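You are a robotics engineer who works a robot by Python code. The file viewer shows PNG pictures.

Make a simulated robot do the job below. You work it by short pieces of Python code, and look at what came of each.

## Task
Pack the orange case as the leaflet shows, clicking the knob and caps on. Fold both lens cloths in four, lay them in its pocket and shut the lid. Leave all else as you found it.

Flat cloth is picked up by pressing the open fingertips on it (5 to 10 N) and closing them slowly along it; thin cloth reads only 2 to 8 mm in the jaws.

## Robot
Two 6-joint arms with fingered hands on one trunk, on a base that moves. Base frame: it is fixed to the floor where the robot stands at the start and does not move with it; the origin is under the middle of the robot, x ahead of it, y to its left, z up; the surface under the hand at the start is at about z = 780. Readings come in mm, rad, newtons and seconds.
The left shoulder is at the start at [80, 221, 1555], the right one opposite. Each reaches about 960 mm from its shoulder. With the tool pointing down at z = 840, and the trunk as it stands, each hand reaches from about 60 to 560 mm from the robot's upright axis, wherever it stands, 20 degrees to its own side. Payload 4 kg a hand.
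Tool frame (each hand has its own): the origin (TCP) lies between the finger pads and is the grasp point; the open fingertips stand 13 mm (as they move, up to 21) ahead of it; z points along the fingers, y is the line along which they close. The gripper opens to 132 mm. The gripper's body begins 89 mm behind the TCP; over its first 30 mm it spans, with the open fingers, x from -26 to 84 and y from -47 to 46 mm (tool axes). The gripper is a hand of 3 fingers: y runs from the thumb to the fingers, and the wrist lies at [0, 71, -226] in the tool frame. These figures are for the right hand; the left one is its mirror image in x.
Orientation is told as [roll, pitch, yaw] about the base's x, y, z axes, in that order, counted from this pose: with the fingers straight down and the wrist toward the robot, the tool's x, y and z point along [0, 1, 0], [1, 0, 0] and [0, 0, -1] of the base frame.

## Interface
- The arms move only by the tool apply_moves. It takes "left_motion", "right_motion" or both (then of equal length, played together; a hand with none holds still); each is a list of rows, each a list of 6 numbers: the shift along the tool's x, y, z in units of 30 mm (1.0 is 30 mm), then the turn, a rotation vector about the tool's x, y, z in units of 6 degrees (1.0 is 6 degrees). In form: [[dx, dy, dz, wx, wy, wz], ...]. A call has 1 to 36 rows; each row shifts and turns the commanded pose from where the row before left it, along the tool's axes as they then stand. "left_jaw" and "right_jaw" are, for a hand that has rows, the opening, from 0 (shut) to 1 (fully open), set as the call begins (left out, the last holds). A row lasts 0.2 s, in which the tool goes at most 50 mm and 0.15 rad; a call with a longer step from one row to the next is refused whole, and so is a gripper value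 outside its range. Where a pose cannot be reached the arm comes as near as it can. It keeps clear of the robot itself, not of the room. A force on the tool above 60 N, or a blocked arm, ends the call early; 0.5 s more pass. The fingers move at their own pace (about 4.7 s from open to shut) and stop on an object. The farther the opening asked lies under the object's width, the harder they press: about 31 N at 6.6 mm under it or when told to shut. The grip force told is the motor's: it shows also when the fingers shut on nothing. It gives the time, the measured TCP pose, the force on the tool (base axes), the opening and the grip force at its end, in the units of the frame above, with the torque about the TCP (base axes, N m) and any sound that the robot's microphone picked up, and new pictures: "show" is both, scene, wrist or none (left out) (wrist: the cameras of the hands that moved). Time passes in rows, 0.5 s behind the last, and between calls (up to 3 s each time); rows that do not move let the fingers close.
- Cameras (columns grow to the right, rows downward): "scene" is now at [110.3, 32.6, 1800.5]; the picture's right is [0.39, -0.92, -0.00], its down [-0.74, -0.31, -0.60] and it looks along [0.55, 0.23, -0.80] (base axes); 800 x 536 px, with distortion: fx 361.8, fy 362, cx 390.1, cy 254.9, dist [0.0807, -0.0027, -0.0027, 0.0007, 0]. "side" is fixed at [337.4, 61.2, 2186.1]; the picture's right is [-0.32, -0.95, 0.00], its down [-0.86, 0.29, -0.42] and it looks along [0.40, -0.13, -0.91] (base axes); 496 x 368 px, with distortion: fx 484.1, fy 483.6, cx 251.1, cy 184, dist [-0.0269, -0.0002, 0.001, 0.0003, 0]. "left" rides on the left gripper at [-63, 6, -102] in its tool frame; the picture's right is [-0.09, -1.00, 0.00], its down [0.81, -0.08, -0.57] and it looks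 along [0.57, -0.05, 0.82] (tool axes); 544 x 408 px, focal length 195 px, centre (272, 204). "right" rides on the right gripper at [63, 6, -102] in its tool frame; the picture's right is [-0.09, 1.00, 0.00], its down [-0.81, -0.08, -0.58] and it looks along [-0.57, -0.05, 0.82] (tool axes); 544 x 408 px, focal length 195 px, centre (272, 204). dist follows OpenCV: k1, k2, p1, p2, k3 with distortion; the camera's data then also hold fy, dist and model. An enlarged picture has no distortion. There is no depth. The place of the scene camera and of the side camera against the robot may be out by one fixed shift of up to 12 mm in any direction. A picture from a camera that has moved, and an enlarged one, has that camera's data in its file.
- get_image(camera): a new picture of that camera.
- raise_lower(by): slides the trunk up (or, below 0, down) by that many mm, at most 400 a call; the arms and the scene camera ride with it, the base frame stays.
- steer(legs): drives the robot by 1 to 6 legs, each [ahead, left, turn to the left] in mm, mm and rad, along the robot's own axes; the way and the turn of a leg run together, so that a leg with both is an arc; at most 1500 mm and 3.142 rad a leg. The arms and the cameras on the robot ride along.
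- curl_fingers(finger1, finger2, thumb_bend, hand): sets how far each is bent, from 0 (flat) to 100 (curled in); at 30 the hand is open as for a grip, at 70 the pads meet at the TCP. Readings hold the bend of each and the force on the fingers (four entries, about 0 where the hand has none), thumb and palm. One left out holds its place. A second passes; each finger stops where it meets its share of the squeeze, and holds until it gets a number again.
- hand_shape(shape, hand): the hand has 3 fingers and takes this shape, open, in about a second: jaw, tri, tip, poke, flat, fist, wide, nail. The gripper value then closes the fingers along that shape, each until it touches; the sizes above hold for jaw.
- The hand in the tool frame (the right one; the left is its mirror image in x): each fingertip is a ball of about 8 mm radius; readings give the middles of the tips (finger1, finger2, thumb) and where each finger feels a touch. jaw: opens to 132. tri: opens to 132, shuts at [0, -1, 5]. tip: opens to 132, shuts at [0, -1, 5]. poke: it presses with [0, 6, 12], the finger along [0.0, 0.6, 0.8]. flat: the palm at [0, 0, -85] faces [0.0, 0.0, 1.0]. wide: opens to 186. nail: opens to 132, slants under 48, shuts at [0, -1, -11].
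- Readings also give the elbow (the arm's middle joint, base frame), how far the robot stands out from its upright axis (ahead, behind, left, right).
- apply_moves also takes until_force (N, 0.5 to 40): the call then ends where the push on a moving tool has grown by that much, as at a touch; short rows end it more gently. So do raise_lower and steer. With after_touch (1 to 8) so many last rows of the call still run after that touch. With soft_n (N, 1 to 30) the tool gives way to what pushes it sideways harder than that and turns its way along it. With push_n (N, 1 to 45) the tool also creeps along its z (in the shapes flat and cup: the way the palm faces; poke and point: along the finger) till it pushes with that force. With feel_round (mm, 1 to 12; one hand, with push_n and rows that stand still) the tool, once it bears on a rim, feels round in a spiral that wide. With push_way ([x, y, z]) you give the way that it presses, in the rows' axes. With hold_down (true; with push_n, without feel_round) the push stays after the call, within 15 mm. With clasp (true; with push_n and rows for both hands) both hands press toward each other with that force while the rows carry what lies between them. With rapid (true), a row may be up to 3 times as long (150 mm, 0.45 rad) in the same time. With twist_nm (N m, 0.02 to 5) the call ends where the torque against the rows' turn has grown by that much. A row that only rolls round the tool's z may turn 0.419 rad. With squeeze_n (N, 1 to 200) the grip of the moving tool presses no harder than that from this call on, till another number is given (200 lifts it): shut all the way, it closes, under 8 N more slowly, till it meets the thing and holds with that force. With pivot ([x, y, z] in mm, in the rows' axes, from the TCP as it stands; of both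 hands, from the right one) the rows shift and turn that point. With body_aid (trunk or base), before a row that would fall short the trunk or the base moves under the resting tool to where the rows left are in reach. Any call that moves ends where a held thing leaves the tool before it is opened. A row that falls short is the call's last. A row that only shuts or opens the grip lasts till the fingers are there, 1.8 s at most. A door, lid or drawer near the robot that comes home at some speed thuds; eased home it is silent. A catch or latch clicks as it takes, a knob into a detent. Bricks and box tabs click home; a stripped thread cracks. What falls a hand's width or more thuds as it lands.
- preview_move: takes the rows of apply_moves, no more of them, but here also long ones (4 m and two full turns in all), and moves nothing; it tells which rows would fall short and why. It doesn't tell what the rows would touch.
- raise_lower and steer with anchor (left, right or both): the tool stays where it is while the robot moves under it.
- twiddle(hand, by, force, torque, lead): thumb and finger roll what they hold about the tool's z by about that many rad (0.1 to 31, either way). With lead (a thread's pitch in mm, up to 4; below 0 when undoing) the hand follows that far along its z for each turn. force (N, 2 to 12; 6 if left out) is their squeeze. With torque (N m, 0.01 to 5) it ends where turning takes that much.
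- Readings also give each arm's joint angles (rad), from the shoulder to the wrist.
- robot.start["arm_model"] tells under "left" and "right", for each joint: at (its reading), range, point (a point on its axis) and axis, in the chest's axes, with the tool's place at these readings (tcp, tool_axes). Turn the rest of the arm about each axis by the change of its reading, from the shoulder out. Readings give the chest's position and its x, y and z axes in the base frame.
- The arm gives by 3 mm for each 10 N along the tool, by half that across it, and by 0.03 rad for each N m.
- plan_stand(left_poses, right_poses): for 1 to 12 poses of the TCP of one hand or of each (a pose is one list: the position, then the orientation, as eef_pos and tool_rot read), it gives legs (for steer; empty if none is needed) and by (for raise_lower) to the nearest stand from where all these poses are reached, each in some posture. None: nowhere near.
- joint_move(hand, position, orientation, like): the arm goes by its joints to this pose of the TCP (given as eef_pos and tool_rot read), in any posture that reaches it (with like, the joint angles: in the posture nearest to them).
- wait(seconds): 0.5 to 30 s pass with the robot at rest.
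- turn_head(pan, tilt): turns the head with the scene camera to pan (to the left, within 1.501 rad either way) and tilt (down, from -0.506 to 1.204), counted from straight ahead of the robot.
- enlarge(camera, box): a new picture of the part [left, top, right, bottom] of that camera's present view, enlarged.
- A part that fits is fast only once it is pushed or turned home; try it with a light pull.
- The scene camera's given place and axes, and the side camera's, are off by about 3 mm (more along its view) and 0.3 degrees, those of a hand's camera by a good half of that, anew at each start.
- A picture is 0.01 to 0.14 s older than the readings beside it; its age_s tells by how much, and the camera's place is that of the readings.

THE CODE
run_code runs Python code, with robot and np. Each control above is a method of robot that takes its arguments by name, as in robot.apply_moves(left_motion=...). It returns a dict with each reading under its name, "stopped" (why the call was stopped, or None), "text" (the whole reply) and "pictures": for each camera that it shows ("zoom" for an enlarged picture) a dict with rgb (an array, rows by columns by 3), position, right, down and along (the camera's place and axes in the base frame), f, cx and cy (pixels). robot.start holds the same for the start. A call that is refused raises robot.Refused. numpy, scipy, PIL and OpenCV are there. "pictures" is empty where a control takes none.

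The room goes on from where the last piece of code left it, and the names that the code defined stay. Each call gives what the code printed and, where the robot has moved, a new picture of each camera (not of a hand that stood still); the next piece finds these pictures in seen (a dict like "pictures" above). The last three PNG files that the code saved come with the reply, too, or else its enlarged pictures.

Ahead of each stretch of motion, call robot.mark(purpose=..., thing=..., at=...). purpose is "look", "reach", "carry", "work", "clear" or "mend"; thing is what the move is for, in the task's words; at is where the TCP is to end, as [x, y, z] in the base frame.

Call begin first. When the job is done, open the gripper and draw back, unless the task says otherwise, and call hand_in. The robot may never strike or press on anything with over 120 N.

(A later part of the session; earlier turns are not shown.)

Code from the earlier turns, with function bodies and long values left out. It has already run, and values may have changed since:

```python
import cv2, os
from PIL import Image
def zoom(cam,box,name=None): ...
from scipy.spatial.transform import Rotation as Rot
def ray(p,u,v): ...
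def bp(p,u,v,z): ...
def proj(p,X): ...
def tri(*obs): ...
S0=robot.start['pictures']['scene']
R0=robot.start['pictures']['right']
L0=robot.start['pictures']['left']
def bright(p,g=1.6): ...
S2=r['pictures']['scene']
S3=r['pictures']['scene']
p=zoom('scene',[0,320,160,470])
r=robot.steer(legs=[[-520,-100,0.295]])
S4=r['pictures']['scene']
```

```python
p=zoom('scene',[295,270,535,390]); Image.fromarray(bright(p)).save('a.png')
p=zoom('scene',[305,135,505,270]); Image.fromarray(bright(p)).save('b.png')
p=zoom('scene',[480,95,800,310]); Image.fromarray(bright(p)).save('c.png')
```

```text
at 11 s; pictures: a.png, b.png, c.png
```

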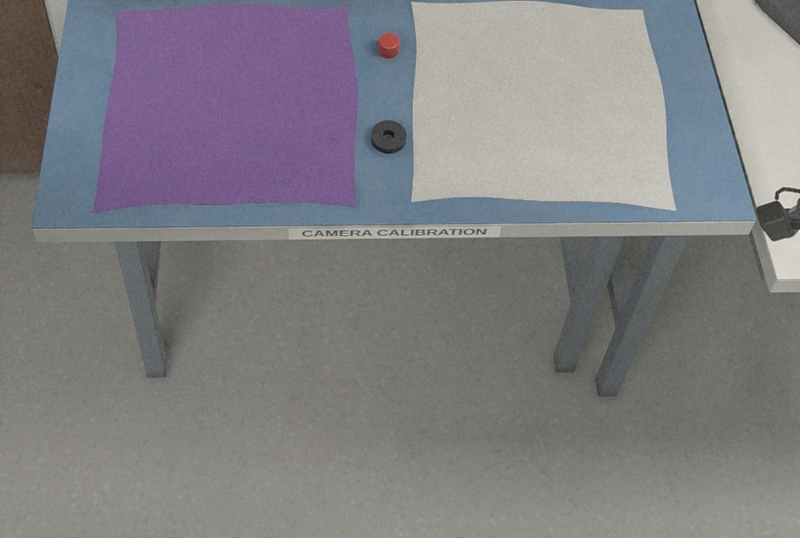

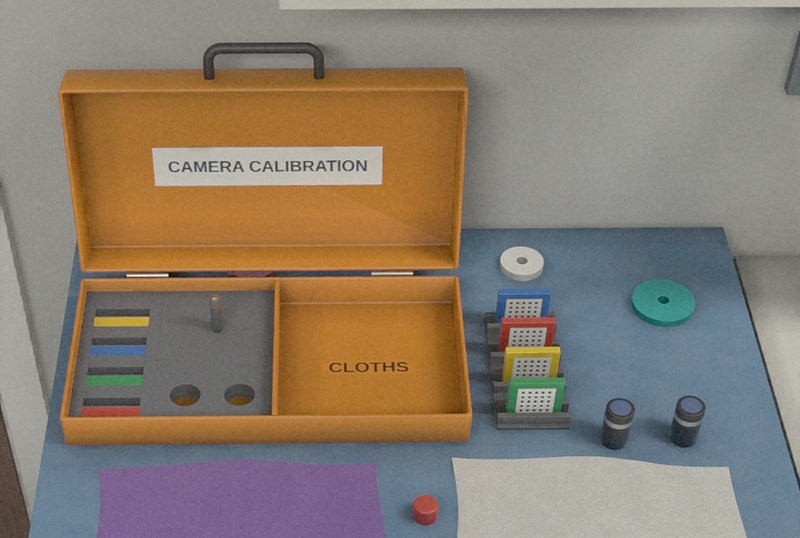

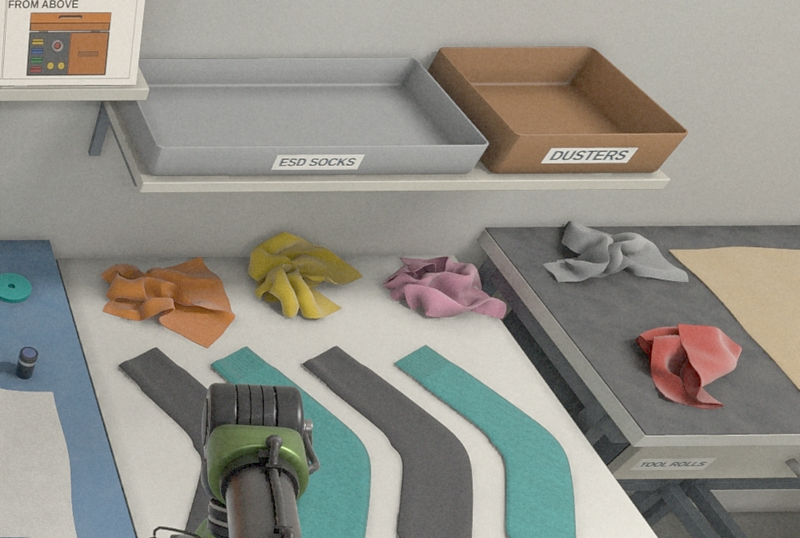

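```python
def zavg(cam,box,n=4):
    ps=[robot.enlarge(camera=cam,box=box)['pictures']['zoom'] for i in range(n)]
    p=dict(ps[0]); p['rgb']=np.mean([q['rgb'].astype(float) for q in ps],0).astype(np.uint8); return p
def save(p,name,g=1.6,crop=None,s=1):
    im=bright(p,g)
    if crop: im=im[crop[1]:crop[3],crop[0]:crop[2]]
    if s!=1: im=cv2.resize(im,None,fx=s,fy=s,interpolation=cv2.INTER_CUBIC)
    Image.fromarray(im).save(name)
Z4a=zavg('scene',[312,140,442,255]); save(Z4a,'a.png',2.0,s=1.5)
Z4b=zavg('scene',[315,185,380,225]); save(Z4b,'b.png',2.2)
Z4c=zavg('scene',[370,185,435,225]); save(Z4c,'c.png',2.2)
```

```text
at 11 s; pictures: a.png, b.png, c.png
```

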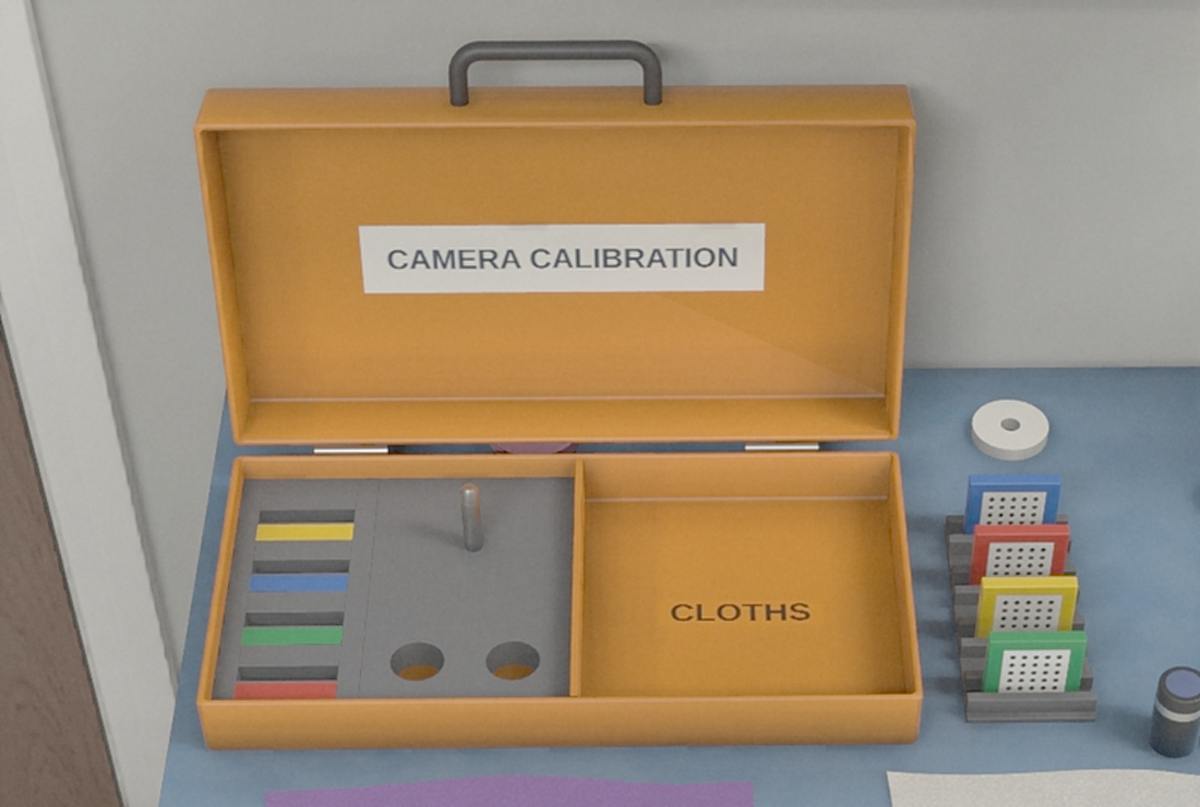

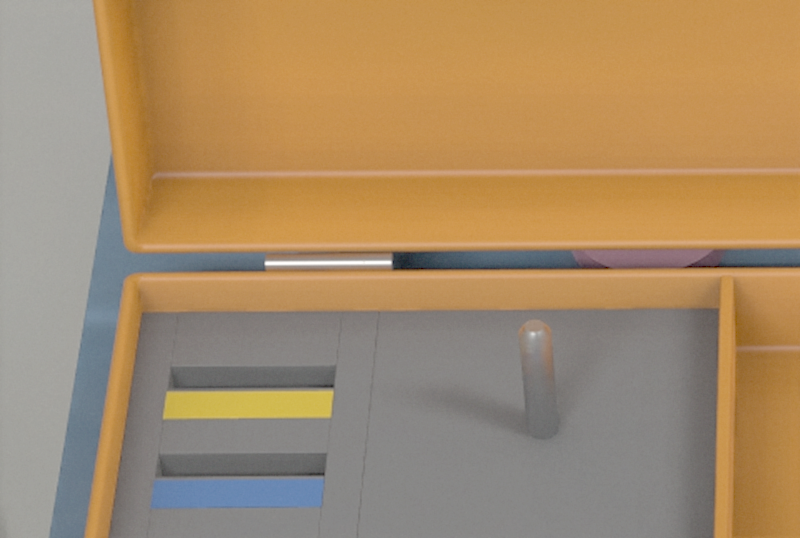

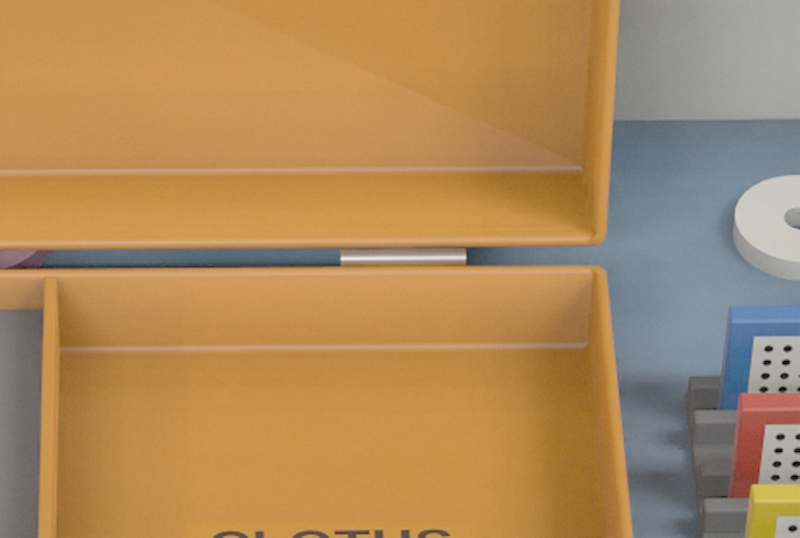

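```python
Z4d=zavg('scene',[405,185,505,275]); save(Z4d,'a.png',1.6,s=1.5)
Z4e=zavg('scene',[300,235,430,325]); 
Z4f=zavg('scene',[395,235,530,325]); 
Z4g=zavg('scene',[365,110,545,185]); save(Z4g,'b.png',1.6,s=1.5)
ZD1=zavg('side',[50,255,190,368]); 
ZD2=zavg('side',[160,225,330,368]); 
ZD3=zavg('side',[220,225,330,320]);
save(ZD1,'c.png',2.0,s=2)
```

```text
at 11 s; pictures: a.png, b.png, c.png
```

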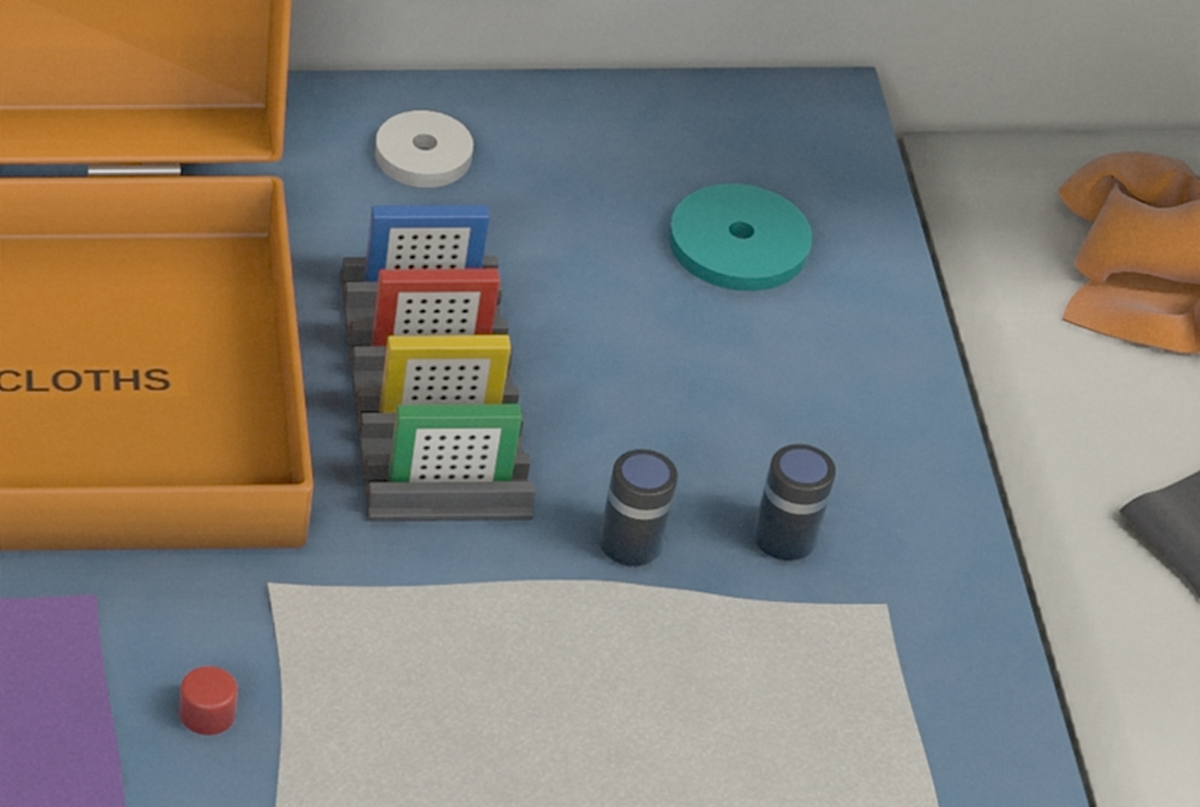

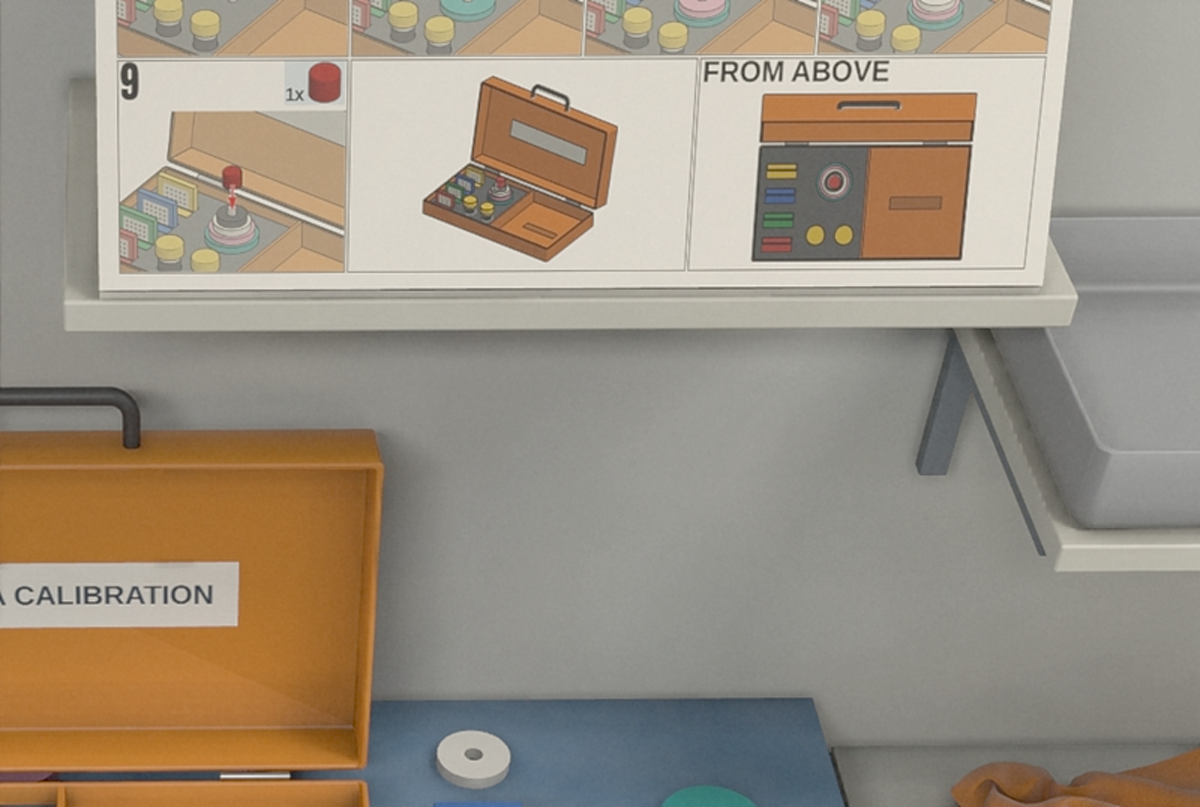

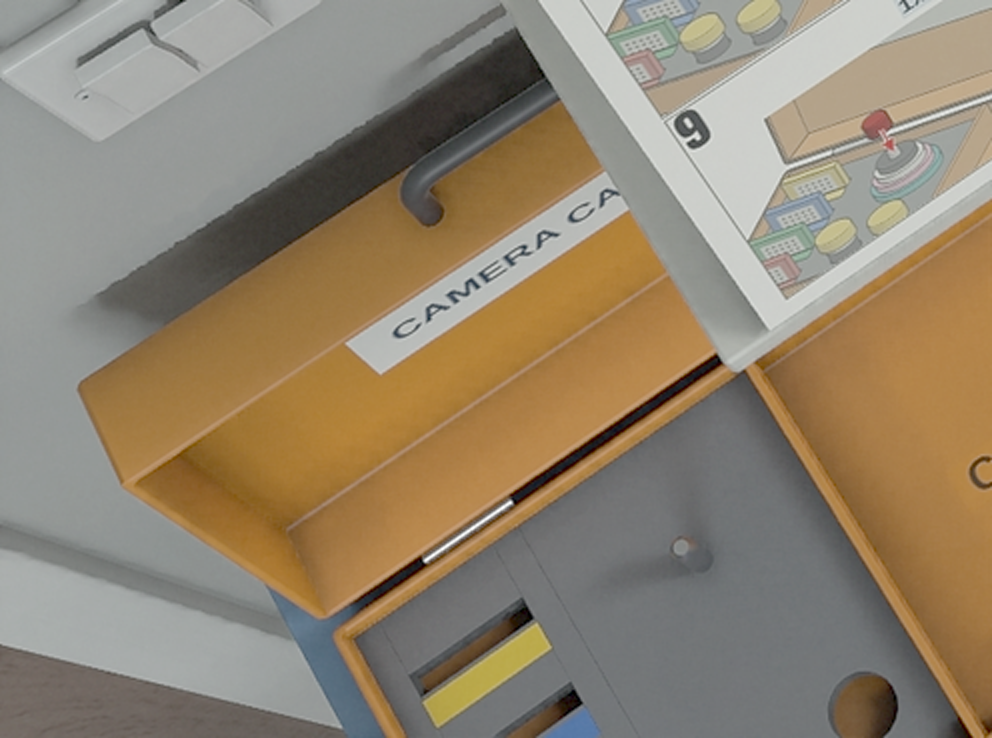

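```python
def o(p,u,v,s=1,crop=(0,0)): return (p,(u+0.5)/s-0.5+crop[0],(v+0.5)/s-0.5+crop[1])
TH=0.295
Rt=Rot.from_euler('z',TH).as_matrix()
def T(X): return Rt.T@np.array(X,float)   # base -> table axes
def B(X): return Rt@np.array(X,float)
def show(n,*obs):
    X,e=tri(*obs); print(n,T(X),e); return T(X)
show('lid rim top left',o(Z4a,196,126,1.5),o(ZD1,124,485,2))
show('lid back top left',o(Z4a,208,90,1.5),o(ZD1,80,388,2))
show('lid rim bottom left',o(Z4a,236,443,1.5),o(ZD1,322,617,2))
show('case back left',o(Z4a,235,458,1.5),o(ZD1,335,631,2))
show('handle foot L',o(Z4a,459,101,1.5),o(ZD1,430,212,2))
show('handle bend L',o(Z4a,464,55,1.5),o(ZD1,414,180,2))
show('post top',o(Z4a,470,488,1.5),o(ZD1,682,547,2))
show('hole L',o(Z4a,417,661,1.5),o(ZD1,863,705,2))
show('yellow label FL',o(Z4a,255,541,1.5),o(ZD1,437,726,2))
show('yellow label FR',o(Z4a,353,539,1.5),o(ZD1,551,647,2))
show('hinge L',o(Z4a,314,451,1.5),o(ZD1,425,559,2))
show('shelf FL top',o(Z4g,64,299,1.5),o(ZD1,730,366,2))
show('shelf FL top S0',o(Z4g,64,299,1.5),(S0,407,238))
show('shelf FR top S0',o(Z4g,1077,294,1.5),(S0,642,254))
show('table BR S0',o(Z4d,875,67,1.5),(S0,551,281))
show('table FR S0',(S4,521,316),(S0,601,516))
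show('table FL S0',(S4,305,318),(S0,292,473))
show('white',o(Z4d,425,142,1.5),(S0,481,287.5))
show('teal',o(Z4d,741,230,1.5),(S0,528,309))
show('knob',o(Z4d,209,688,1.5),(S0,442.5,392))
show('leaflet top L',(S4,378,8),(S0,431,71))
show('tray shelf FL',o(Z4g,1058,543,1.5),(S0,624,297))
```

```text
lid rim top left [ 715.3  217.2 1054.3] [3.1, 3.1]
lid back top left [ 756.9  216.6 1048. ] [3.1, 3.1]
lid rim bottom left [683.6 217.7 871.3] [2.7, 2.7]
case back left [677.2 217.7 865.9] [2.1, 2.1]
handle foot L [ 739.1   84.8 1051.8] [2.6, 2.6]
handle bend L [ 744.3   81.1 1075.4] [2.8, 2.8]
post top [618.5  84.2 894.8] [2.8, 2.8]
hole L [531.3  85.1 853.5] [22.6, 22.6]
yellow label FL [624.8 203.5 852.3] [2.4, 2.4]
yellow label FR [624.5 150.8 853.5] [3.0, 3.0]
hinge L [680.4 174.4 867.7] [2.3, 2.3]
shelf FL top [ 583.6   13.5 1228.6] [2.6, 2.6]
shelf FL top S0 [ 591.3   12.8 1223.9] [1.6, 1.6]
shelf FR top S0 [ 604.7 -445.9 1214.1] [1.6, 1.6]
table BR S0 [ 783.5 -434.3  836.7] [1.3, 1.3]
table FR S0 [ 203.8 -441.7  814.4] [0.0, 0.0]
table FL S0 [201.8 235.4 818.2] [0.4, 0.4]
white [ 740.1 -221.2  831. ] [1.4, 1.4]
teal [ 680.9 -356.3  828.7] [1.9, 1.9]
knob [ 407.2 -105.2  841.8] [1.1, 1.1]
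leaflet top L [ 736.4   -4.9 1488.4] [0.6, 0.6]
tray shelf FL [ 576.  -461.6 1099.5] [1.5, 1.5]
at 11 s; pictures: none, as the robot has not moved
```

```python
from scipy.optimize import least_squares
AM=robot.start['arm_model']
RDOWN=np.array([[0,1,0],[1,0,0],[0,0,-1.]]).T
IDX=[0,1,3,4,5,6]
def fk(h,q):
    m=AM[h]; R=np.eye(3); t=np.zeros(3); pts=[]; axs=[]
    for i in range(7):
        p=np.array(m['point'][i]); a=np.array(m['axis'][i])
        pts.append(R@p+t); axs.append(R@a)
        if i==2: continue
        Ri=Rot.from_rotvec(a/np.linalg.norm(a)*(q[i]-m['at'][i])).as_matrix()
        t=t+R@(p-Ri@p); R=R@Ri
    return R@np.array(m['tcp'])+t, R@np.array(m['tool_axes']).T, np.array(pts), np.array(axs)
def ik(h,p,R,q0,iters=60):
    q=np.array(q0,float)
    for it in range(iters):
        pp,RR,pts,axs=fk(h,q)
        e=np.r_[(p-pp)/300,Rot.from_matrix(R@RR.T).as_rotvec()]
        if np.linalg.norm(e)<2e-4: break
        J=np.array([np.r_[np.cross(axs[i],pp-pts[i])/300,axs[i]] for i in IDX]).T
        dq=J.T@np.linalg.solve(J@J.T+1e-4*np.eye(6),e)
        dq*=min(1,0.3/np.abs(dq).max()); q[IDX]+=dq
    return q,np.linalg.norm(e)
def margin(h,q):
    rg=np.array(AM[h]['range']); return min(min(q[i]-rg[i,0],rg[i,1]-q[i]) for i in IDX)
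def RT(yaw=0,pitch=0,roll=0,tx=0,ty=0):
    "tool orientation in table axes (deg). pitch>0: fingers point forward (wrist toward the robot); roll about u"
    return (Rot.from_euler('y',-pitch,degrees=True)*Rot.from_euler('x',roll,degrees=True)*Rot.from_euler('z',yaw,degrees=True)).as_matrix()@RDOWN@Rot.from_euler('xy',[tx,ty],degrees=True).as_matrix()
def solve(h,chest,p,yaw,pitch=0,roll=0):
    q=np.array(AM[h]['at'],float); p0,R0_,_,_=fk(h,q); pt=np.array(p)-chest
    for s in np.linspace(0,1,12)[1:]:
        q,e=ik(h,p0+(pt-p0)*min(1,s*1.2),RT(yaw*s,pitch*s,roll*s),q)
    return q,e
np.set_printoptions(precision=2,suppress=True,linewidth=170)
for chest in ([0,-100,1400],[0,-100,1300],[0,-40,1350]):
    chest=np.array(chest,float); print('chest',chest)
    for n,h,p,y in [('rackB','right',[650,-215,875],180),('rackG','right',[535,-215,875],180),('slotY','right',[641,177,875],180),('slotR','right',[520,177,875],180),
                    ('rackB','left',[650,-215,875],-180),('slotY','left',[641,177,875],-180),('slotR','left',[520,177,875],-180),
                    ('pink','right',[745,50,845],115),('pink','left',[745,50,845],-115),('white','right',[740,-221,845],115),('post','right',[618,84,900],115),
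                    ('cloth','right',[240,-140,845],115),('cloth','right',[240,-140,845],0),('cloth','right',[240,-140,845],-90),('cloth','left',[240,170,845],0)]:
        q,e=solve(h,chest,p,y); pts=fk(h,q)[2]+chest
        print(n,h,y,q,round(e,3),'m',round(margin(h,q),2),'elb',pts[3].round(),'wr',pts[5].round())
```

```text
chest [   0. -100. 1400.]
rackB right 180 [-0.21  0.37  0.    1.41 -0.15 -1.1  -2.91] 0.0 m 0.09 elb [ 244. -286. 1065.] wr [ 579. -215. 1101.]
rackG right 180 [-0.27  0.07  0.    1.81 -0.18 -1.22 -2.87] 0.0 m 0.13 elb [ 140. -304. 1029.] wr [ 464. -215. 1101.]
slotY right 180 [-0.79  1.16  0.    0.02 -0.62 -0.75 -2.02] 0.165 m -0.02 elb [ 328.  -67. 1285.] wr [ 540.  147. 1119.]
slotR right 180 [-0.93  0.75  0.    0.79 -0.6  -1.14 -2.07] 0.0 m 0.75 elb [ 245.  -95. 1151.] wr [ 449.  177. 1101.]
rackB left -180 [-0.59  0.67  0.    0.93 -0.43 -1.03 -2.44] 0.0 m 0.56 elb [ 294.  -25. 1130.] wr [ 579. -215. 1101.]
slotY left -180 [ 0.11  0.33  0.    1.48  0.08 -1.11 -3.27] 0.0 m -0.26 elb [ 231.  138. 1058.] wr [ 570.  177. 1101.]
slotR left -180 [ 0.15  0.01  0.    1.89  0.1  -1.21 -3.29] 0.0 m -0.29 elb [ 117.  126. 1026.] wr [ 449.  177. 1101.]
pink right 115 [-0.6   1.04  0.    0.26 -0.6  -1.46 -1.29] 0.43 m 0.22 elb [ 359. -128. 1246.] wr [ 624.   52. 1118.]
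pink left -115 [-0.21  1.01  0.    0.18 -0.75 -1.14 -1.5 ] 0.061 m 0.15 elb [ 407.   51. 1235.] wr [ 705.  -12. 1076.]
white right 115 [-0.25  1.    0.    0.22 -0.74 -1.18 -1.48] 0.068 m 0.19 elb [ 401. -237. 1230.] wr [ 699. -160. 1076.]
post right 115 [-0.74  1.22  0.   -0.05 -0.64 -1.44 -1.09] 0.091 m -0.09 elb [ 345.  -75. 1307.] wr [ 566.  127. 1138.]
cloth right 115 [-1.07 -0.27  0.    2.07 -0.66 -2.15 -1.21] 0.0 m -0.14 elb [  47. -376. 1028.] wr [ 210.  -76. 1071.]
cloth right 0 [-0.66 -0.22  0.    2.03  0.57 -2.31  0.94] 0.0 m -0.31 elb [  41. -349. 1026.] wr [ 311. -140. 1071.]
cloth right -90 [-0.59 -0.5   0.    2.23  0.58 -1.34  2.14] 0.0 m 0.34 elb [ -45. -403. 1052.] wr [ 240. -211. 1071.]
cloth left 0 [ 0.21 -0.38  0.    2.15 -0.21 -2.45 -0.33] 0.0 m -0.45 elb [ -24.   99. 1038.] wr [ 311.  170. 1071.]
chest [   0. -100. 1300.]
rackB right 180 [-0.21  0.44  0.    1.61 -0.14 -1.36 -2.95] 0.0 m 0.05 elb [ 265. -282.  977.] wr [ 579. -215. 1101.]
rackG right 180 [-0.27  0.17  0.    2.01 -0.17 -1.5  -2.92] 0.0 m 0.08 elb [ 172. -295.  937.] wr [ 464. -215. 1101.]
slotY right 180 [-0.79  1.07  0.    0.47 -0.53 -1.07 -2.22] 0.034 m 0.44 elb [ 320.  -76. 1153.] wr [ 560.  166. 1105.]
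slotR right 180 [-0.93  0.75  0.    1.08 -0.55 -1.39 -2.23] 0.0 m 0.62 elb [ 245.  -96. 1051.] wr [ 449.  177. 1101.]
rackB left -180 [-0.59  0.69  0.    1.19 -0.38 -1.28 -2.56] 0.0 m 0.44 elb [ 298.  -28. 1035.] wr [ 579. -215. 1101.]
slotY left -180 [ 0.11  0.39  0.    1.68  0.08 -1.38 -3.24] 0.0 m -0.24 elb [254. 141. 969.] wr [ 570.  177. 1101.]
slotR left -180 [ 0.15  0.11  0.    2.09  0.1  -1.5  -3.26] 0.0 m -0.26 elb [153. 132. 932.] wr [ 449.  177. 1101.]
pink right 115 [-0.6   1.13  0.    0.32 -0.62 -1.58 -1.37] 0.306 m 0.28 elb [ 369. -121. 1175.] wr [ 646.   67. 1096.]
pink left -115 [-0.21  0.86  0.    0.77 -0.68 -1.48 -1.79] 0.0 m 0.53 elb [ 379.   57. 1086.] wr [ 715.  -14. 1071.]
white right 115 [-0.25  0.87  0.    0.75 -0.69 -1.5  -1.75] 0.0 m 0.51 elb [ 377. -243. 1089.] wr [ 710. -157. 1071.]
post right 115 [-0.74  1.32  0.   -0.   -0.66 -1.57 -1.18] 0.0 m -0.04 elb [ 350.  -70. 1246.] wr [ 588.  148. 1126.]
cloth right 115 [-1.07 -0.19  0.    2.3  -0.85 -2.38 -1.49] 0.0 m -0.38 elb [  61. -350.  925.] wr [ 210.  -76. 1071.]
cloth right 0 [-0.66 -0.14  0.    2.26  0.8  -2.56  1.24] 0.0 m -0.55 elb [  65. -330.  924.] wr [ 311. -140. 1071.]
cloth right -90 [-0.59 -0.43  0.    2.49  0.56 -1.61  2.32] 0.0 m 0.08 elb [ -25. -390.  943.] wr [ 240. -211. 1071.]
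cloth left 0 [ 0.21 -0.3   0.    2.4  -0.37 -2.76 -0.51] 0.0 m -0.76 elb [  3. 105. 931.] wr [ 311.  170. 1071.]
chest [   0.  -40. 1350.]
rackB right 180 [-0.09  0.37  0.    1.56 -0.06 -1.24 -3.05] 0.0 m -0.05 elb [ 247. -246. 1015.] wr [ 579. -215. 1101.]
rackG right 180 [-0.12  0.08  0.    1.96 -0.08 -1.35 -3.03] 0.0 m -0.03 elb [ 144. -253.  980.] wr [ 464. -215. 1101.]
slotY right 180 [-0.73  1.3   0.   -0.19 -0.73 -0.69 -1.94] 0.0 m -0.22 elb [ 353.  -15. 1286.] wr [ 570.  177. 1101.]
slotR right 180 [-0.87  0.57  0.    1.24 -0.52 -1.35 -2.28] 0.0 m 0.66 elb [ 228.  -83. 1056.] wr [ 449.  177. 1101.]
rackB left -180 [-0.67  0.8   0.    0.83 -0.46 -1.09 -2.37] 0.0 m 0.63 elb [ 309.   -3. 1118.] wr [ 579. -215. 1101.]
slotY left -180 [-0.01  0.34  0.    1.6  -0.   -1.25 -3.14] 0.0 m -0.13 elb [ 238.  179. 1011.] wr [ 570.  177. 1101.]
slotR left -180 [-0.01  0.04  0.    2.01 -0.01 -1.35 -3.13] 0.0 m -0.13 elb [128. 180. 977.] wr [ 449.  177. 1101.]
pink right 115 [-0.53  1.08  0.    0.26 -0.64 -1.45 -1.36] 0.264 m 0.23 elb [ 377.  -85. 1209.] wr [ 657.   80. 1096.]
pink left -115 [-0.3   0.95  0.    0.47 -0.7  -1.36 -1.58] 0.014 m 0.43 elb [ 389.   85. 1164.] wr [ 707.  -11. 1074.]
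white right 115 [-0.16  1.28  0.   -0.26 -0.83 -0.99 -1.38] 0.0 m -0.29 elb [ 441. -201. 1280.] wr [ 710. -157. 1071.]
post right 115 [-0.67  0.87  0.    0.76 -0.69 -1.78 -1.43] 0.0 m 0.23 elb [ 320.  -67. 1139.] wr [ 588.  148. 1126.]
cloth right 115 [-0.95 -0.38  0.    2.31 -0.74 -2.16 -1.41] 0.0 m -0.16 elb [  15. -347.  988.] wr [ 210.  -76. 1071.]
cloth right 0 [-0.48 -0.28  0.    2.23  0.54 -2.52  0.83] 0.0 m -0.51 elb [  16. -293.  979.] wr [ 311. -140. 1071.]
cloth right -90 [-0.3  -0.56  0.    2.41  0.66 -1.6   1.98] 0.0 m 0.16 elb [ -84. -311. 1012.] wr [ 240. -211. 1071.]
cloth left 0 [-0.04 -0.37  0.    2.29  0.06 -2.62  0.08] 0.0 m -0.62 elb [-23. 184. 987.] wr [ 311.  170. 1071.]
at 11 s; pictures: none, as the robot has not moved
```

```python
for n,(u,v) in dict(legL=(341,361),legR=(464,360),legW=(478,367)).items(): print(n,T(bp(S4,u,v,0)))
for z in (150,250,350):
    print(z,[bp(S2,u,v,z).round() for u,v in [(338,397),(352,376),(385,375),(440,393),(457,420)]])
print(tri((S2,365.5,390.5),(S0,367,503)))
print(T([-495.8,-171.6,0]))
Z4h=zavg('scene',[300,300,520,380]); save(Z4h,'a.png',2.0)
p=zavg('right',[0,0,272,110]); save(p,'b.png',2.0)
print(bp(seen['right'],160,50,0),bp(seen['right'],160,50,200))
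```

```text
legL [438.66 223.69   0.  ]
legR [ 436.86 -422.11    0.  ]
legW [ 398.71 -488.21    0.  ]
150 [array([104., 250., 150.]), array([198., 222., 150.]), array([243.,  89., 150.]), array([ 244., -152.,  150.]), array([ 167., -241.,  150.])]
250 [array([103., 236., 250.]), array([192., 210., 250.]), array([234.,  85., 250.]), array([ 235., -142.,  250.]), array([ 163., -225.,  250.])]
350 [array([103., 222., 350.]), array([185., 198., 350.]), array([225.,  80., 350.]), array([ 226., -131.,  350.]), array([ 159., -209.,  350.])]
(array([161.59, 150.06, 129.54]), [0.4, 0.4])
[-524.27  -20.04    0.  ]
[-325.24 -367.52    0.  ] [-234.04 -361.03  200.  ]
at 11 s; pictures: a.png, b.png
```

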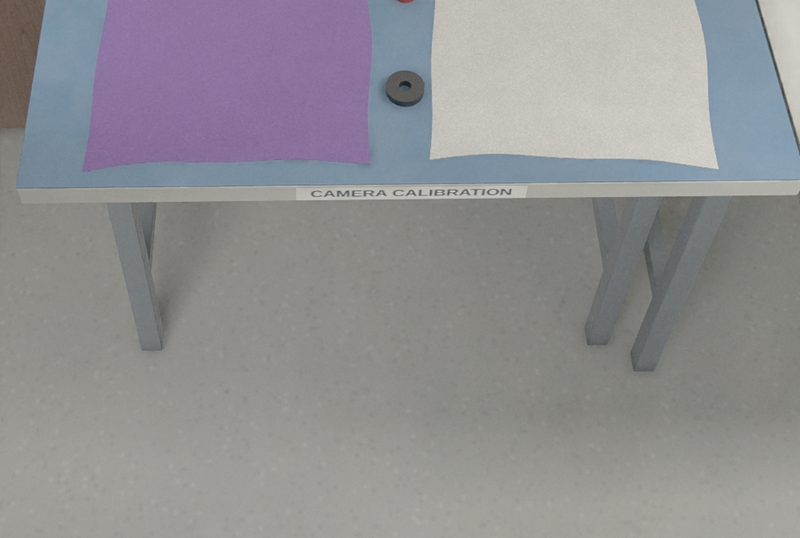

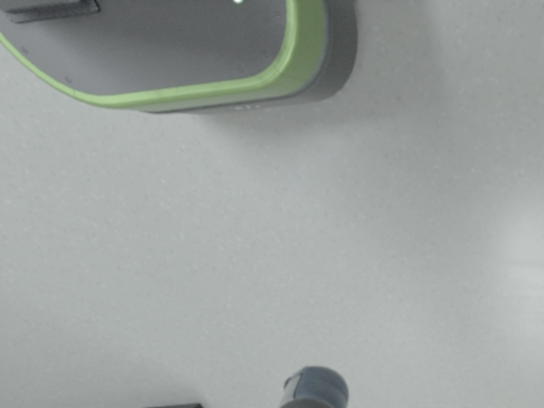

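```python
from scipy.spatial.transform import Slerp
from scipy.ndimage import uniform_filter1d
ST={'r':r}
def R_from_rpy(a): return Rot.from_euler('xyz',a).as_matrix()@RDOWN
def rpy(Rb): return Rot.from_matrix(Rb@RDOWN.T).as_euler('xyz')
def meas(h,r=None):
    r=r or ST['r']; return T(r[h+'_eef_pos']), Rt.T@R_from_rpy(r[h+'_tool_rot'])
def chest_pose(r=None):
    r=r or ST['r']; return T(r['chest position']), Rt.T@np.array(r['chest axes'])
CMD={}
def sync(hs=('left','right')):
    for h in hs: CMD[h]=meas(h)
sync()
def dense(start,wps,blend=30,wl=280.):
    "dense path through waypoints, corners rounded over about blend mm"
    P=[np.array(start[0],float)];Q=[Rot.from_matrix(start[1]).as_quat()]
    p0,R0=start
    for p1,R1 in wps:
        p1=np.array(p1,float); R1=R0 if R1 is None else R1
        rv=Rot.from_matrix(R0.T@R1).as_rotvec()
        n=max(1,int(np.ceil(max(np.linalg.norm(p1-p0),np.linalg.norm(rv)*wl))))
        s=np.linspace(0,1,n+1)[1:]
        P+=list(p0+(p1-p0)*s[:,None]); Q+=list((Rot.from_matrix(R0)*Rot.from_rotvec(s[:,None]*rv)).as_quat())
        p0,R0=p1,R1
    P=np.array(P);Q=np.array(Q)
    for i in range(1,len(Q)):
        if Q[i]@Q[i-1]<0: Q[i]*=-1
    if blend>1 and len(wps)>1:
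        k=int(blend)//2*2+1
        P=uniform_filter1d(np.pad(P,((k,k),(0,0)),'edge'),k,axis=0); Q=uniform_filter1d(np.pad(Q,((k,k),(0,0)),'edge'),k,axis=0)
    return P,Rot.from_quat(Q)
def plan(h,wps,v=40,w=0.14,blend=30,n=None,start=None,vend=None):
    start=start or CMD[h]
    P,Q=dense(start,wps,blend,wl=280.)
    d=np.maximum(np.linalg.norm(np.diff(P,axis=0),axis=1)/v,(Q[:-1].inv()*Q[1:]).magnitude()/w)+1e-9
    s=np.r_[0,np.cumsum(d)]; L=s[-1]
    N=max(1,int(np.ceil(L+(1.6 if L>1.5 else 0)-1e-3)))
    if n: N=max(N,n)
    while True:
        wt=np.ones(N)
        if N>=4: wt[0]=0.5; wt[-1]=0.35; wt[-2]=0.75
        wt*=L/wt.sum()
        if wt.max()<=1.02: break
        N+=1
    t=np.minimum(np.cumsum(wt),L)
    Ps=np.stack([np.interp(t,s,P[:,i]) for i in range(3)],1); Qs=Slerp(s,Q)(t).as_matrix()
    return list(zip(Ps,Qs))
def rows_of(start,poses):
    p0,R0=start; out=[]
    for p,R in poses:
        out.append([float(x) for x in np.r_[R0.T@(p-p0)/30,Rot.from_matrix(R0.T@R).as_rotvec()/np.radians(6)]]); p0,R0=p,R
    return out
# --- rough room model (table axes)
ZT=825.
BOX={'wall':([798,-3000,0],[900,3000,3000]),'table':([202,-442,790],[790,236,ZT]),'shelf':([588,-448,1203],[800,15,1228]),
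     'leaflet':([600,-435,1228],[800,0,1300]),'leaflet2':([635,-435,1300],[800,0,1500]),'trayshelf':([572,-1300,1075],[800,-455,1170]),'bracket':([770,-470,1000],[800,-440,1100]),
     'case':([495,-165,ZT],[679,219,867]),'switch':([785,70,1170],[800,170,1260])}
LID={'a':100.}
HU,HZ=680.5,868.
def boxd(X,lo,hi):
    return np.linalg.norm(np.maximum(np.maximum(np.array(lo)-X,X-np.array(hi)),0),axis=1)
def lidd(X,a):
    a=np.radians(a); e=np.array([-np.cos(a),np.sin(a)]); m=np.array([np.sin(a),np.cos(a)])
    Y=X[:,[0,2]]-[HU,HZ]; L=np.c_[Y@e,X[:,1],Y@m]
    return np.minimum(boxd(L,[2,-165,0],[188,219,46]),boxd(L,[188,-22,18],[220,88,30]))
def body(h,p,R,pts,wd=60):
    sx=1 if h=='right' else -1
    hs=[]
    y=wd/2+8
    for x in(-14,14): hs+=[(x,max(y,24)+6,-35,12),(x,max(y*.6+22,34),-62,13)]
    hs+=[(0,-max(y,24)-6,-35,12),(0,-max(y*.6+22,34),-62,13)]
    for yy in(-22,0,22):
        for z in(-105,-130): hs.append((0,yy,z,28))
    hs+=[(67,6,-105,18),(45,6,-125,14),(0,25,-172,44),(0,70,-226,58)]
    hs=np.array(hs,float); hs[:,0]*=sx
    X=hs[:,:3]@R.T+p; rad=hs[:,3]; names=['finger']*6+['palm']*6+['cam','cam','adapter','wrist']
    for a,b,rr,nm in((5,3,52,'forearm'),(3,1,62,'upper')):
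        for s in np.linspace(0.15,1,7): X=np.vstack([X,pts[a]+(pts[b]-pts[a])*s]); rad=np.r_[rad,rr]; names.append(nm)
    return X,rad,names
def check(h,poses,chest=None,q0=None,wd=60,lid=None,other=True,verbose=True,every=1):
    cp,cR=chest or chest_pose(); q=np.array(q0 if q0 is not None else ST['r'][h+'_joint angles'],float)
    lid=LID['a'] if lid is None else lid
    best={}; mm=9; ee=0; dq=0
    oth=None
    if other is True:
        oh='left' if h=='right' else 'right'; po,Ro,pts,_=fk(oh,ST['r'][oh+'_joint angles'])
        oth=body(oh,cR@po+cp,cR@Ro,pts@cR.T+cp)
    for p,R in poses[::every]:
        qn,e=ik(h,cR.T@(p-cp),cR.T@R,q); dq=max(dq,np.abs(qn-q).max()); q=qn; ee=max(ee,e); mm=min(mm,margin(h,q))
        X,rad,names=body(h,p,R,fk(h,q)[2]@cR.T+cp,wd)
        ds={k:boxd(X,*b)-rad for k,b in BOX.items()}; ds['lid']=lidd(X,lid)-rad
        if oth is not None: ds['other']=(np.linalg.norm(X[:,None]-oth[0][None],axis=2)-oth[1][None]).min(1)-rad
        for k,d in ds.items():
            i=d.argmin()
            if k not in best or d[i]<best[k][0]: best[k]=(round(float(d[i])),names[i])
    if verbose: print(h,len(poses),'rows; ikerr',round(ee,3),'margin',round(mm,2),'dq',round(dq,2),{k:v for k,v in best.items() if v[0]<45},'q',q)
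    return q
def status(r=None,hs=('left','right')):
    r=r or ST['r']
    for h in hs:
        p,R=meas(h,r); c=CMD[h]
        print(h,'at',p,'cmd-err',p-c[0],np.degrees(Rot.from_matrix(R@c[1].T).as_rotvec()),'F',T(r[h+'_wrist_force']),'w',r[h+'_gripper_width'],'g',r[h+'_grasp_force'])
    extra=[l for l in r['text'].split('\n') if not l.startswith(('left_','right_','time_s','trunk travel','robot x','stands out','chest','head pan'))]
    print('t',r['time_s'],'chest z',r['chest position'][2],'stopped:',r['stopped'],extra)
def run(left=None,right=None,quiet=False,**kw):
    d={'left':left,'right':right}; hs=[h for h in d if d[h] is not None]
    N=max(len(d[h]) for h in hs); a={}
    for h in hs:
        ps=list(d[h])+[d[h][-1]]*(N-len(d[h])); a[h+'_motion']=rows_of(CMD[h],ps)
    r=robot.apply_moves(**a,**kw); ST['r']=r
    for h in hs: CMD[h]=d[h][-1]
    if not quiet: status(r,hs)
    if r['stopped'] or 'push_n' in kw or 'soft_n' in kw: sync(hs)
    return r
def prev(left=None,right=None):
    d={'left':left,'right':right}; hs=[h for h in d if d[h] is not None]; N=max(len(d[h]) for h in hs)
    a={h+'_motion':rows_of(CMD[h],list(d[h])+[d[h][-1]]*(N-len(d[h]))) for h in hs}
    print(robot.preview_move(**a)['text'])
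def mark(purpose,thing,p): robot.mark(purpose=purpose,thing=thing,at=[round(float(x)) for x in B(p)])
def hold(h,n): return [CMD[h]]*n
cp,cR=chest_pose(); print(cp,cR,meas('left'),meas('right'))
# final stand: chest at (60,-85,1340); ready poses there
CH=np.array([65,-85,1340.]); off=cp-CH; print(off)
rdyR=np.array([470,-300,975.]); rdyL=np.array([430,400,985.])
pR=plan('right',[((meas('right')[0]+rdyR+off)/2+[0,0,10],RT(75,12)),(rdyR+off,RT(150))])
pL=plan('left',[(rdyL+off,RT(-60,25))],n=len(pR))
for h,ps in(('right',pR),('left',pL)):
    q=check(h,ps); check(h,[(ps[-1][0]-off,ps[-1][1])],chest=(CH,np.eye(3)),q0=q,other=False)
prev(pL,pR)
```

```text
[-518.18  -20.95 1555.1 ] [[ 0.84  0.55 -0.  ]
 [-0.55  0.84  0.  ]
 [ 0.    0.    1.  ]] (array([-73.21, 566.66, 942.4 ]), array([[ 0.01,  1.  ,  0.  ],
       [ 1.  , -0.01,  0.  ],
       [ 0.  ,  0.  , -1.  ]])) (array([  41.18, -426.5 ,  943.3 ]), array([[ 0.01,  1.  , -0.  ],
       [ 1.  , -0.01,  0.  ],
       [ 0.  , -0.  , -1.  ]]))
[-583.18   64.05  215.1 ]
right 21 rows; ikerr 0.257 margin 0.04 dq 0.65 {} q [-0.7   0.26  0.    2.08 -0.4  -1.74 -2.69]
right 1 rows; ikerr 0.0 margin 0.08 dq 0.54 {} q [-0.15 -0.05  0.    2.48 -0.43 -1.84 -2.71]
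left 21 rows; ikerr 0.0 margin 0.12 dq 0.8 {} q [ 1.75  0.04  0.    2.39 -0.2  -1.87 -2.2 ]
left 1 rows; ikerr 0.0 margin 0.05 dq 1.02 {} q [ 0.73  0.04  0.    2.4  -0.44 -1.96 -1.92]
right hand would fall short: row 1, 2, 3, 4, 5, 6, 7, 8, 9, 10, 11 (row 1: joint 5 at its end (1 is at the shoulder); short by 9.0 mm and 0.052 rad; another posture of the arm reaches the last pose; with body_aid the robot looks for a place from which the rows are in reach)
left fingertips at the last pose, as now bent (base frame): [[-236.0, 340.0, 1208.0], [-222.0, 357.0, 1216.0], [-332.0, 452.0, 1181.0]]
right fingertips at the last pose, as now bent (base frame): [[-116.0, -254.0, 1186.0], [-110.0, -231.0, 1186.0], [32.0, -276.0, 1187.0]]
at 11 s; pictures: scene, side
```

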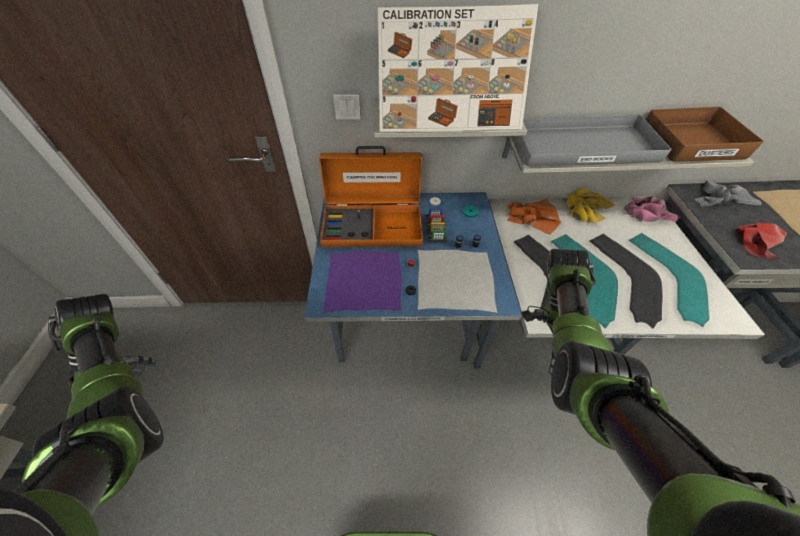

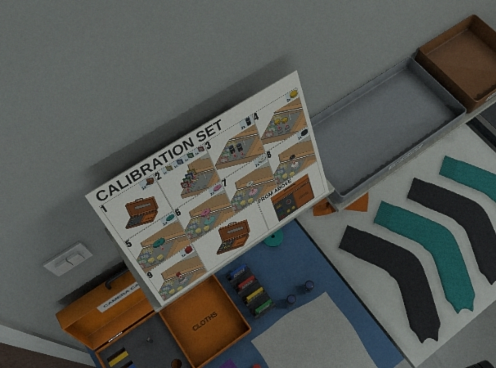

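```python
def chest_pose(r=None):
    r=r or ST['r']; return T(r['chest position']), Rt.T@np.array(r['chest axes']).T
def jplan(h,p,R,qhint=None,n=None,v=40,w=0.14):
    cp,cR=chest_pose(); q0=np.array(ST['r'][h+'_joint angles'],float)
    q1,e=ik(h,cR.T@(np.array(p)-cp),cR.T@R,qhint if qhint is not None else q0,200)
    f=lambda q:(lambda a:(cR@a[0]+cp,cR@a[1]))(fk(h,q))
    a0,A0=f(q0); a1,A1=f(q1); d0=CMD[h][0]-a0; d1=np.array(p)-a1
    r0=Rot.from_matrix(CMD[h][1]@A0.T).as_rotvec(); r1=Rot.from_matrix(R@A1.T).as_rotvec()
    wps=[]
    for s in np.linspace(0,1,25)[1:]:
        a,A=f(q0+(q1-q0)*s); wps.append((a+d0*(1-s)+d1*s,Rot.from_rotvec(r0*(1-s)+r1*s).as_matrix()@A))
    return plan(h,wps,v=v,w=w,blend=0,n=n)
cp,cR=chest_pose(); off=cp-CH
rdyR=np.array([510,-310,965.]); rdyL=np.array([500,400,1000.])
pR=jplan('right',rdyR+off,RT(150),[0,0.1,0,2.0,-0.3,-1.6,-2.6])
pL=jplan('left',rdyL+off,RT(0,55),n=len(pR))
for h,ps in(('right',pR),('left',pL)):
    q=check(h,ps); check(h,[(ps[-1][0]-off,ps[-1][1])],chest=(CH,np.eye(3)),q0=q,other=False)
prev(pL,pR)
```

```text
right 22 rows; ikerr 0.0 margin 0.01 dq 0.12 {} q [-0.12  0.03  0.    2.35 -0.4  -1.78 -2.72]
right 1 rows; ikerr 0.0 margin 0.2 dq 0.01 {} q [-0.1   0.03  0.    2.36 -0.4  -1.78 -2.72]
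left 22 rows; ikerr 0.0 margin -0.18 dq 0.08 {} q [ 0.91  0.09  0.    2.27  0.25 -2.18 -0.73]
left 1 rows; ikerr 0.0 margin -0.17 dq 0.02 {} q [ 0.89  0.09  0.    2.26  0.25 -2.18 -0.73]
left hand would fall short: row 7, 8, 9, 10, 11, 12, 13, 14, 15, 16, 17, 19, 21 (row 7: joint 5 at its end (1 is at the shoulder); short by 7.0 mm and 0.017 rad; no clear posture reaches the last pose from here; it does with the base -200.0 mm ahead and 0.0 to the left; it does with the tool turned by [0.157, -0.14, 0.157] rad about the base axes; with body_aid the robot looks for a place from which the rows are in reach)
left fingertips at the last pose, as now bent (base frame): [[-167.0, 421.0, 1273.0], [-174.0, 444.0, 1273.0], [-253.0, 408.0, 1152.0]]
right fingertips at the last pose, as now bent (base frame): [[-74.0, -252.0, 1175.0], [-69.0, -229.0, 1175.0], [74.0, -274.0, 1176.0]]
at 11 s; pictures: scene, side
```

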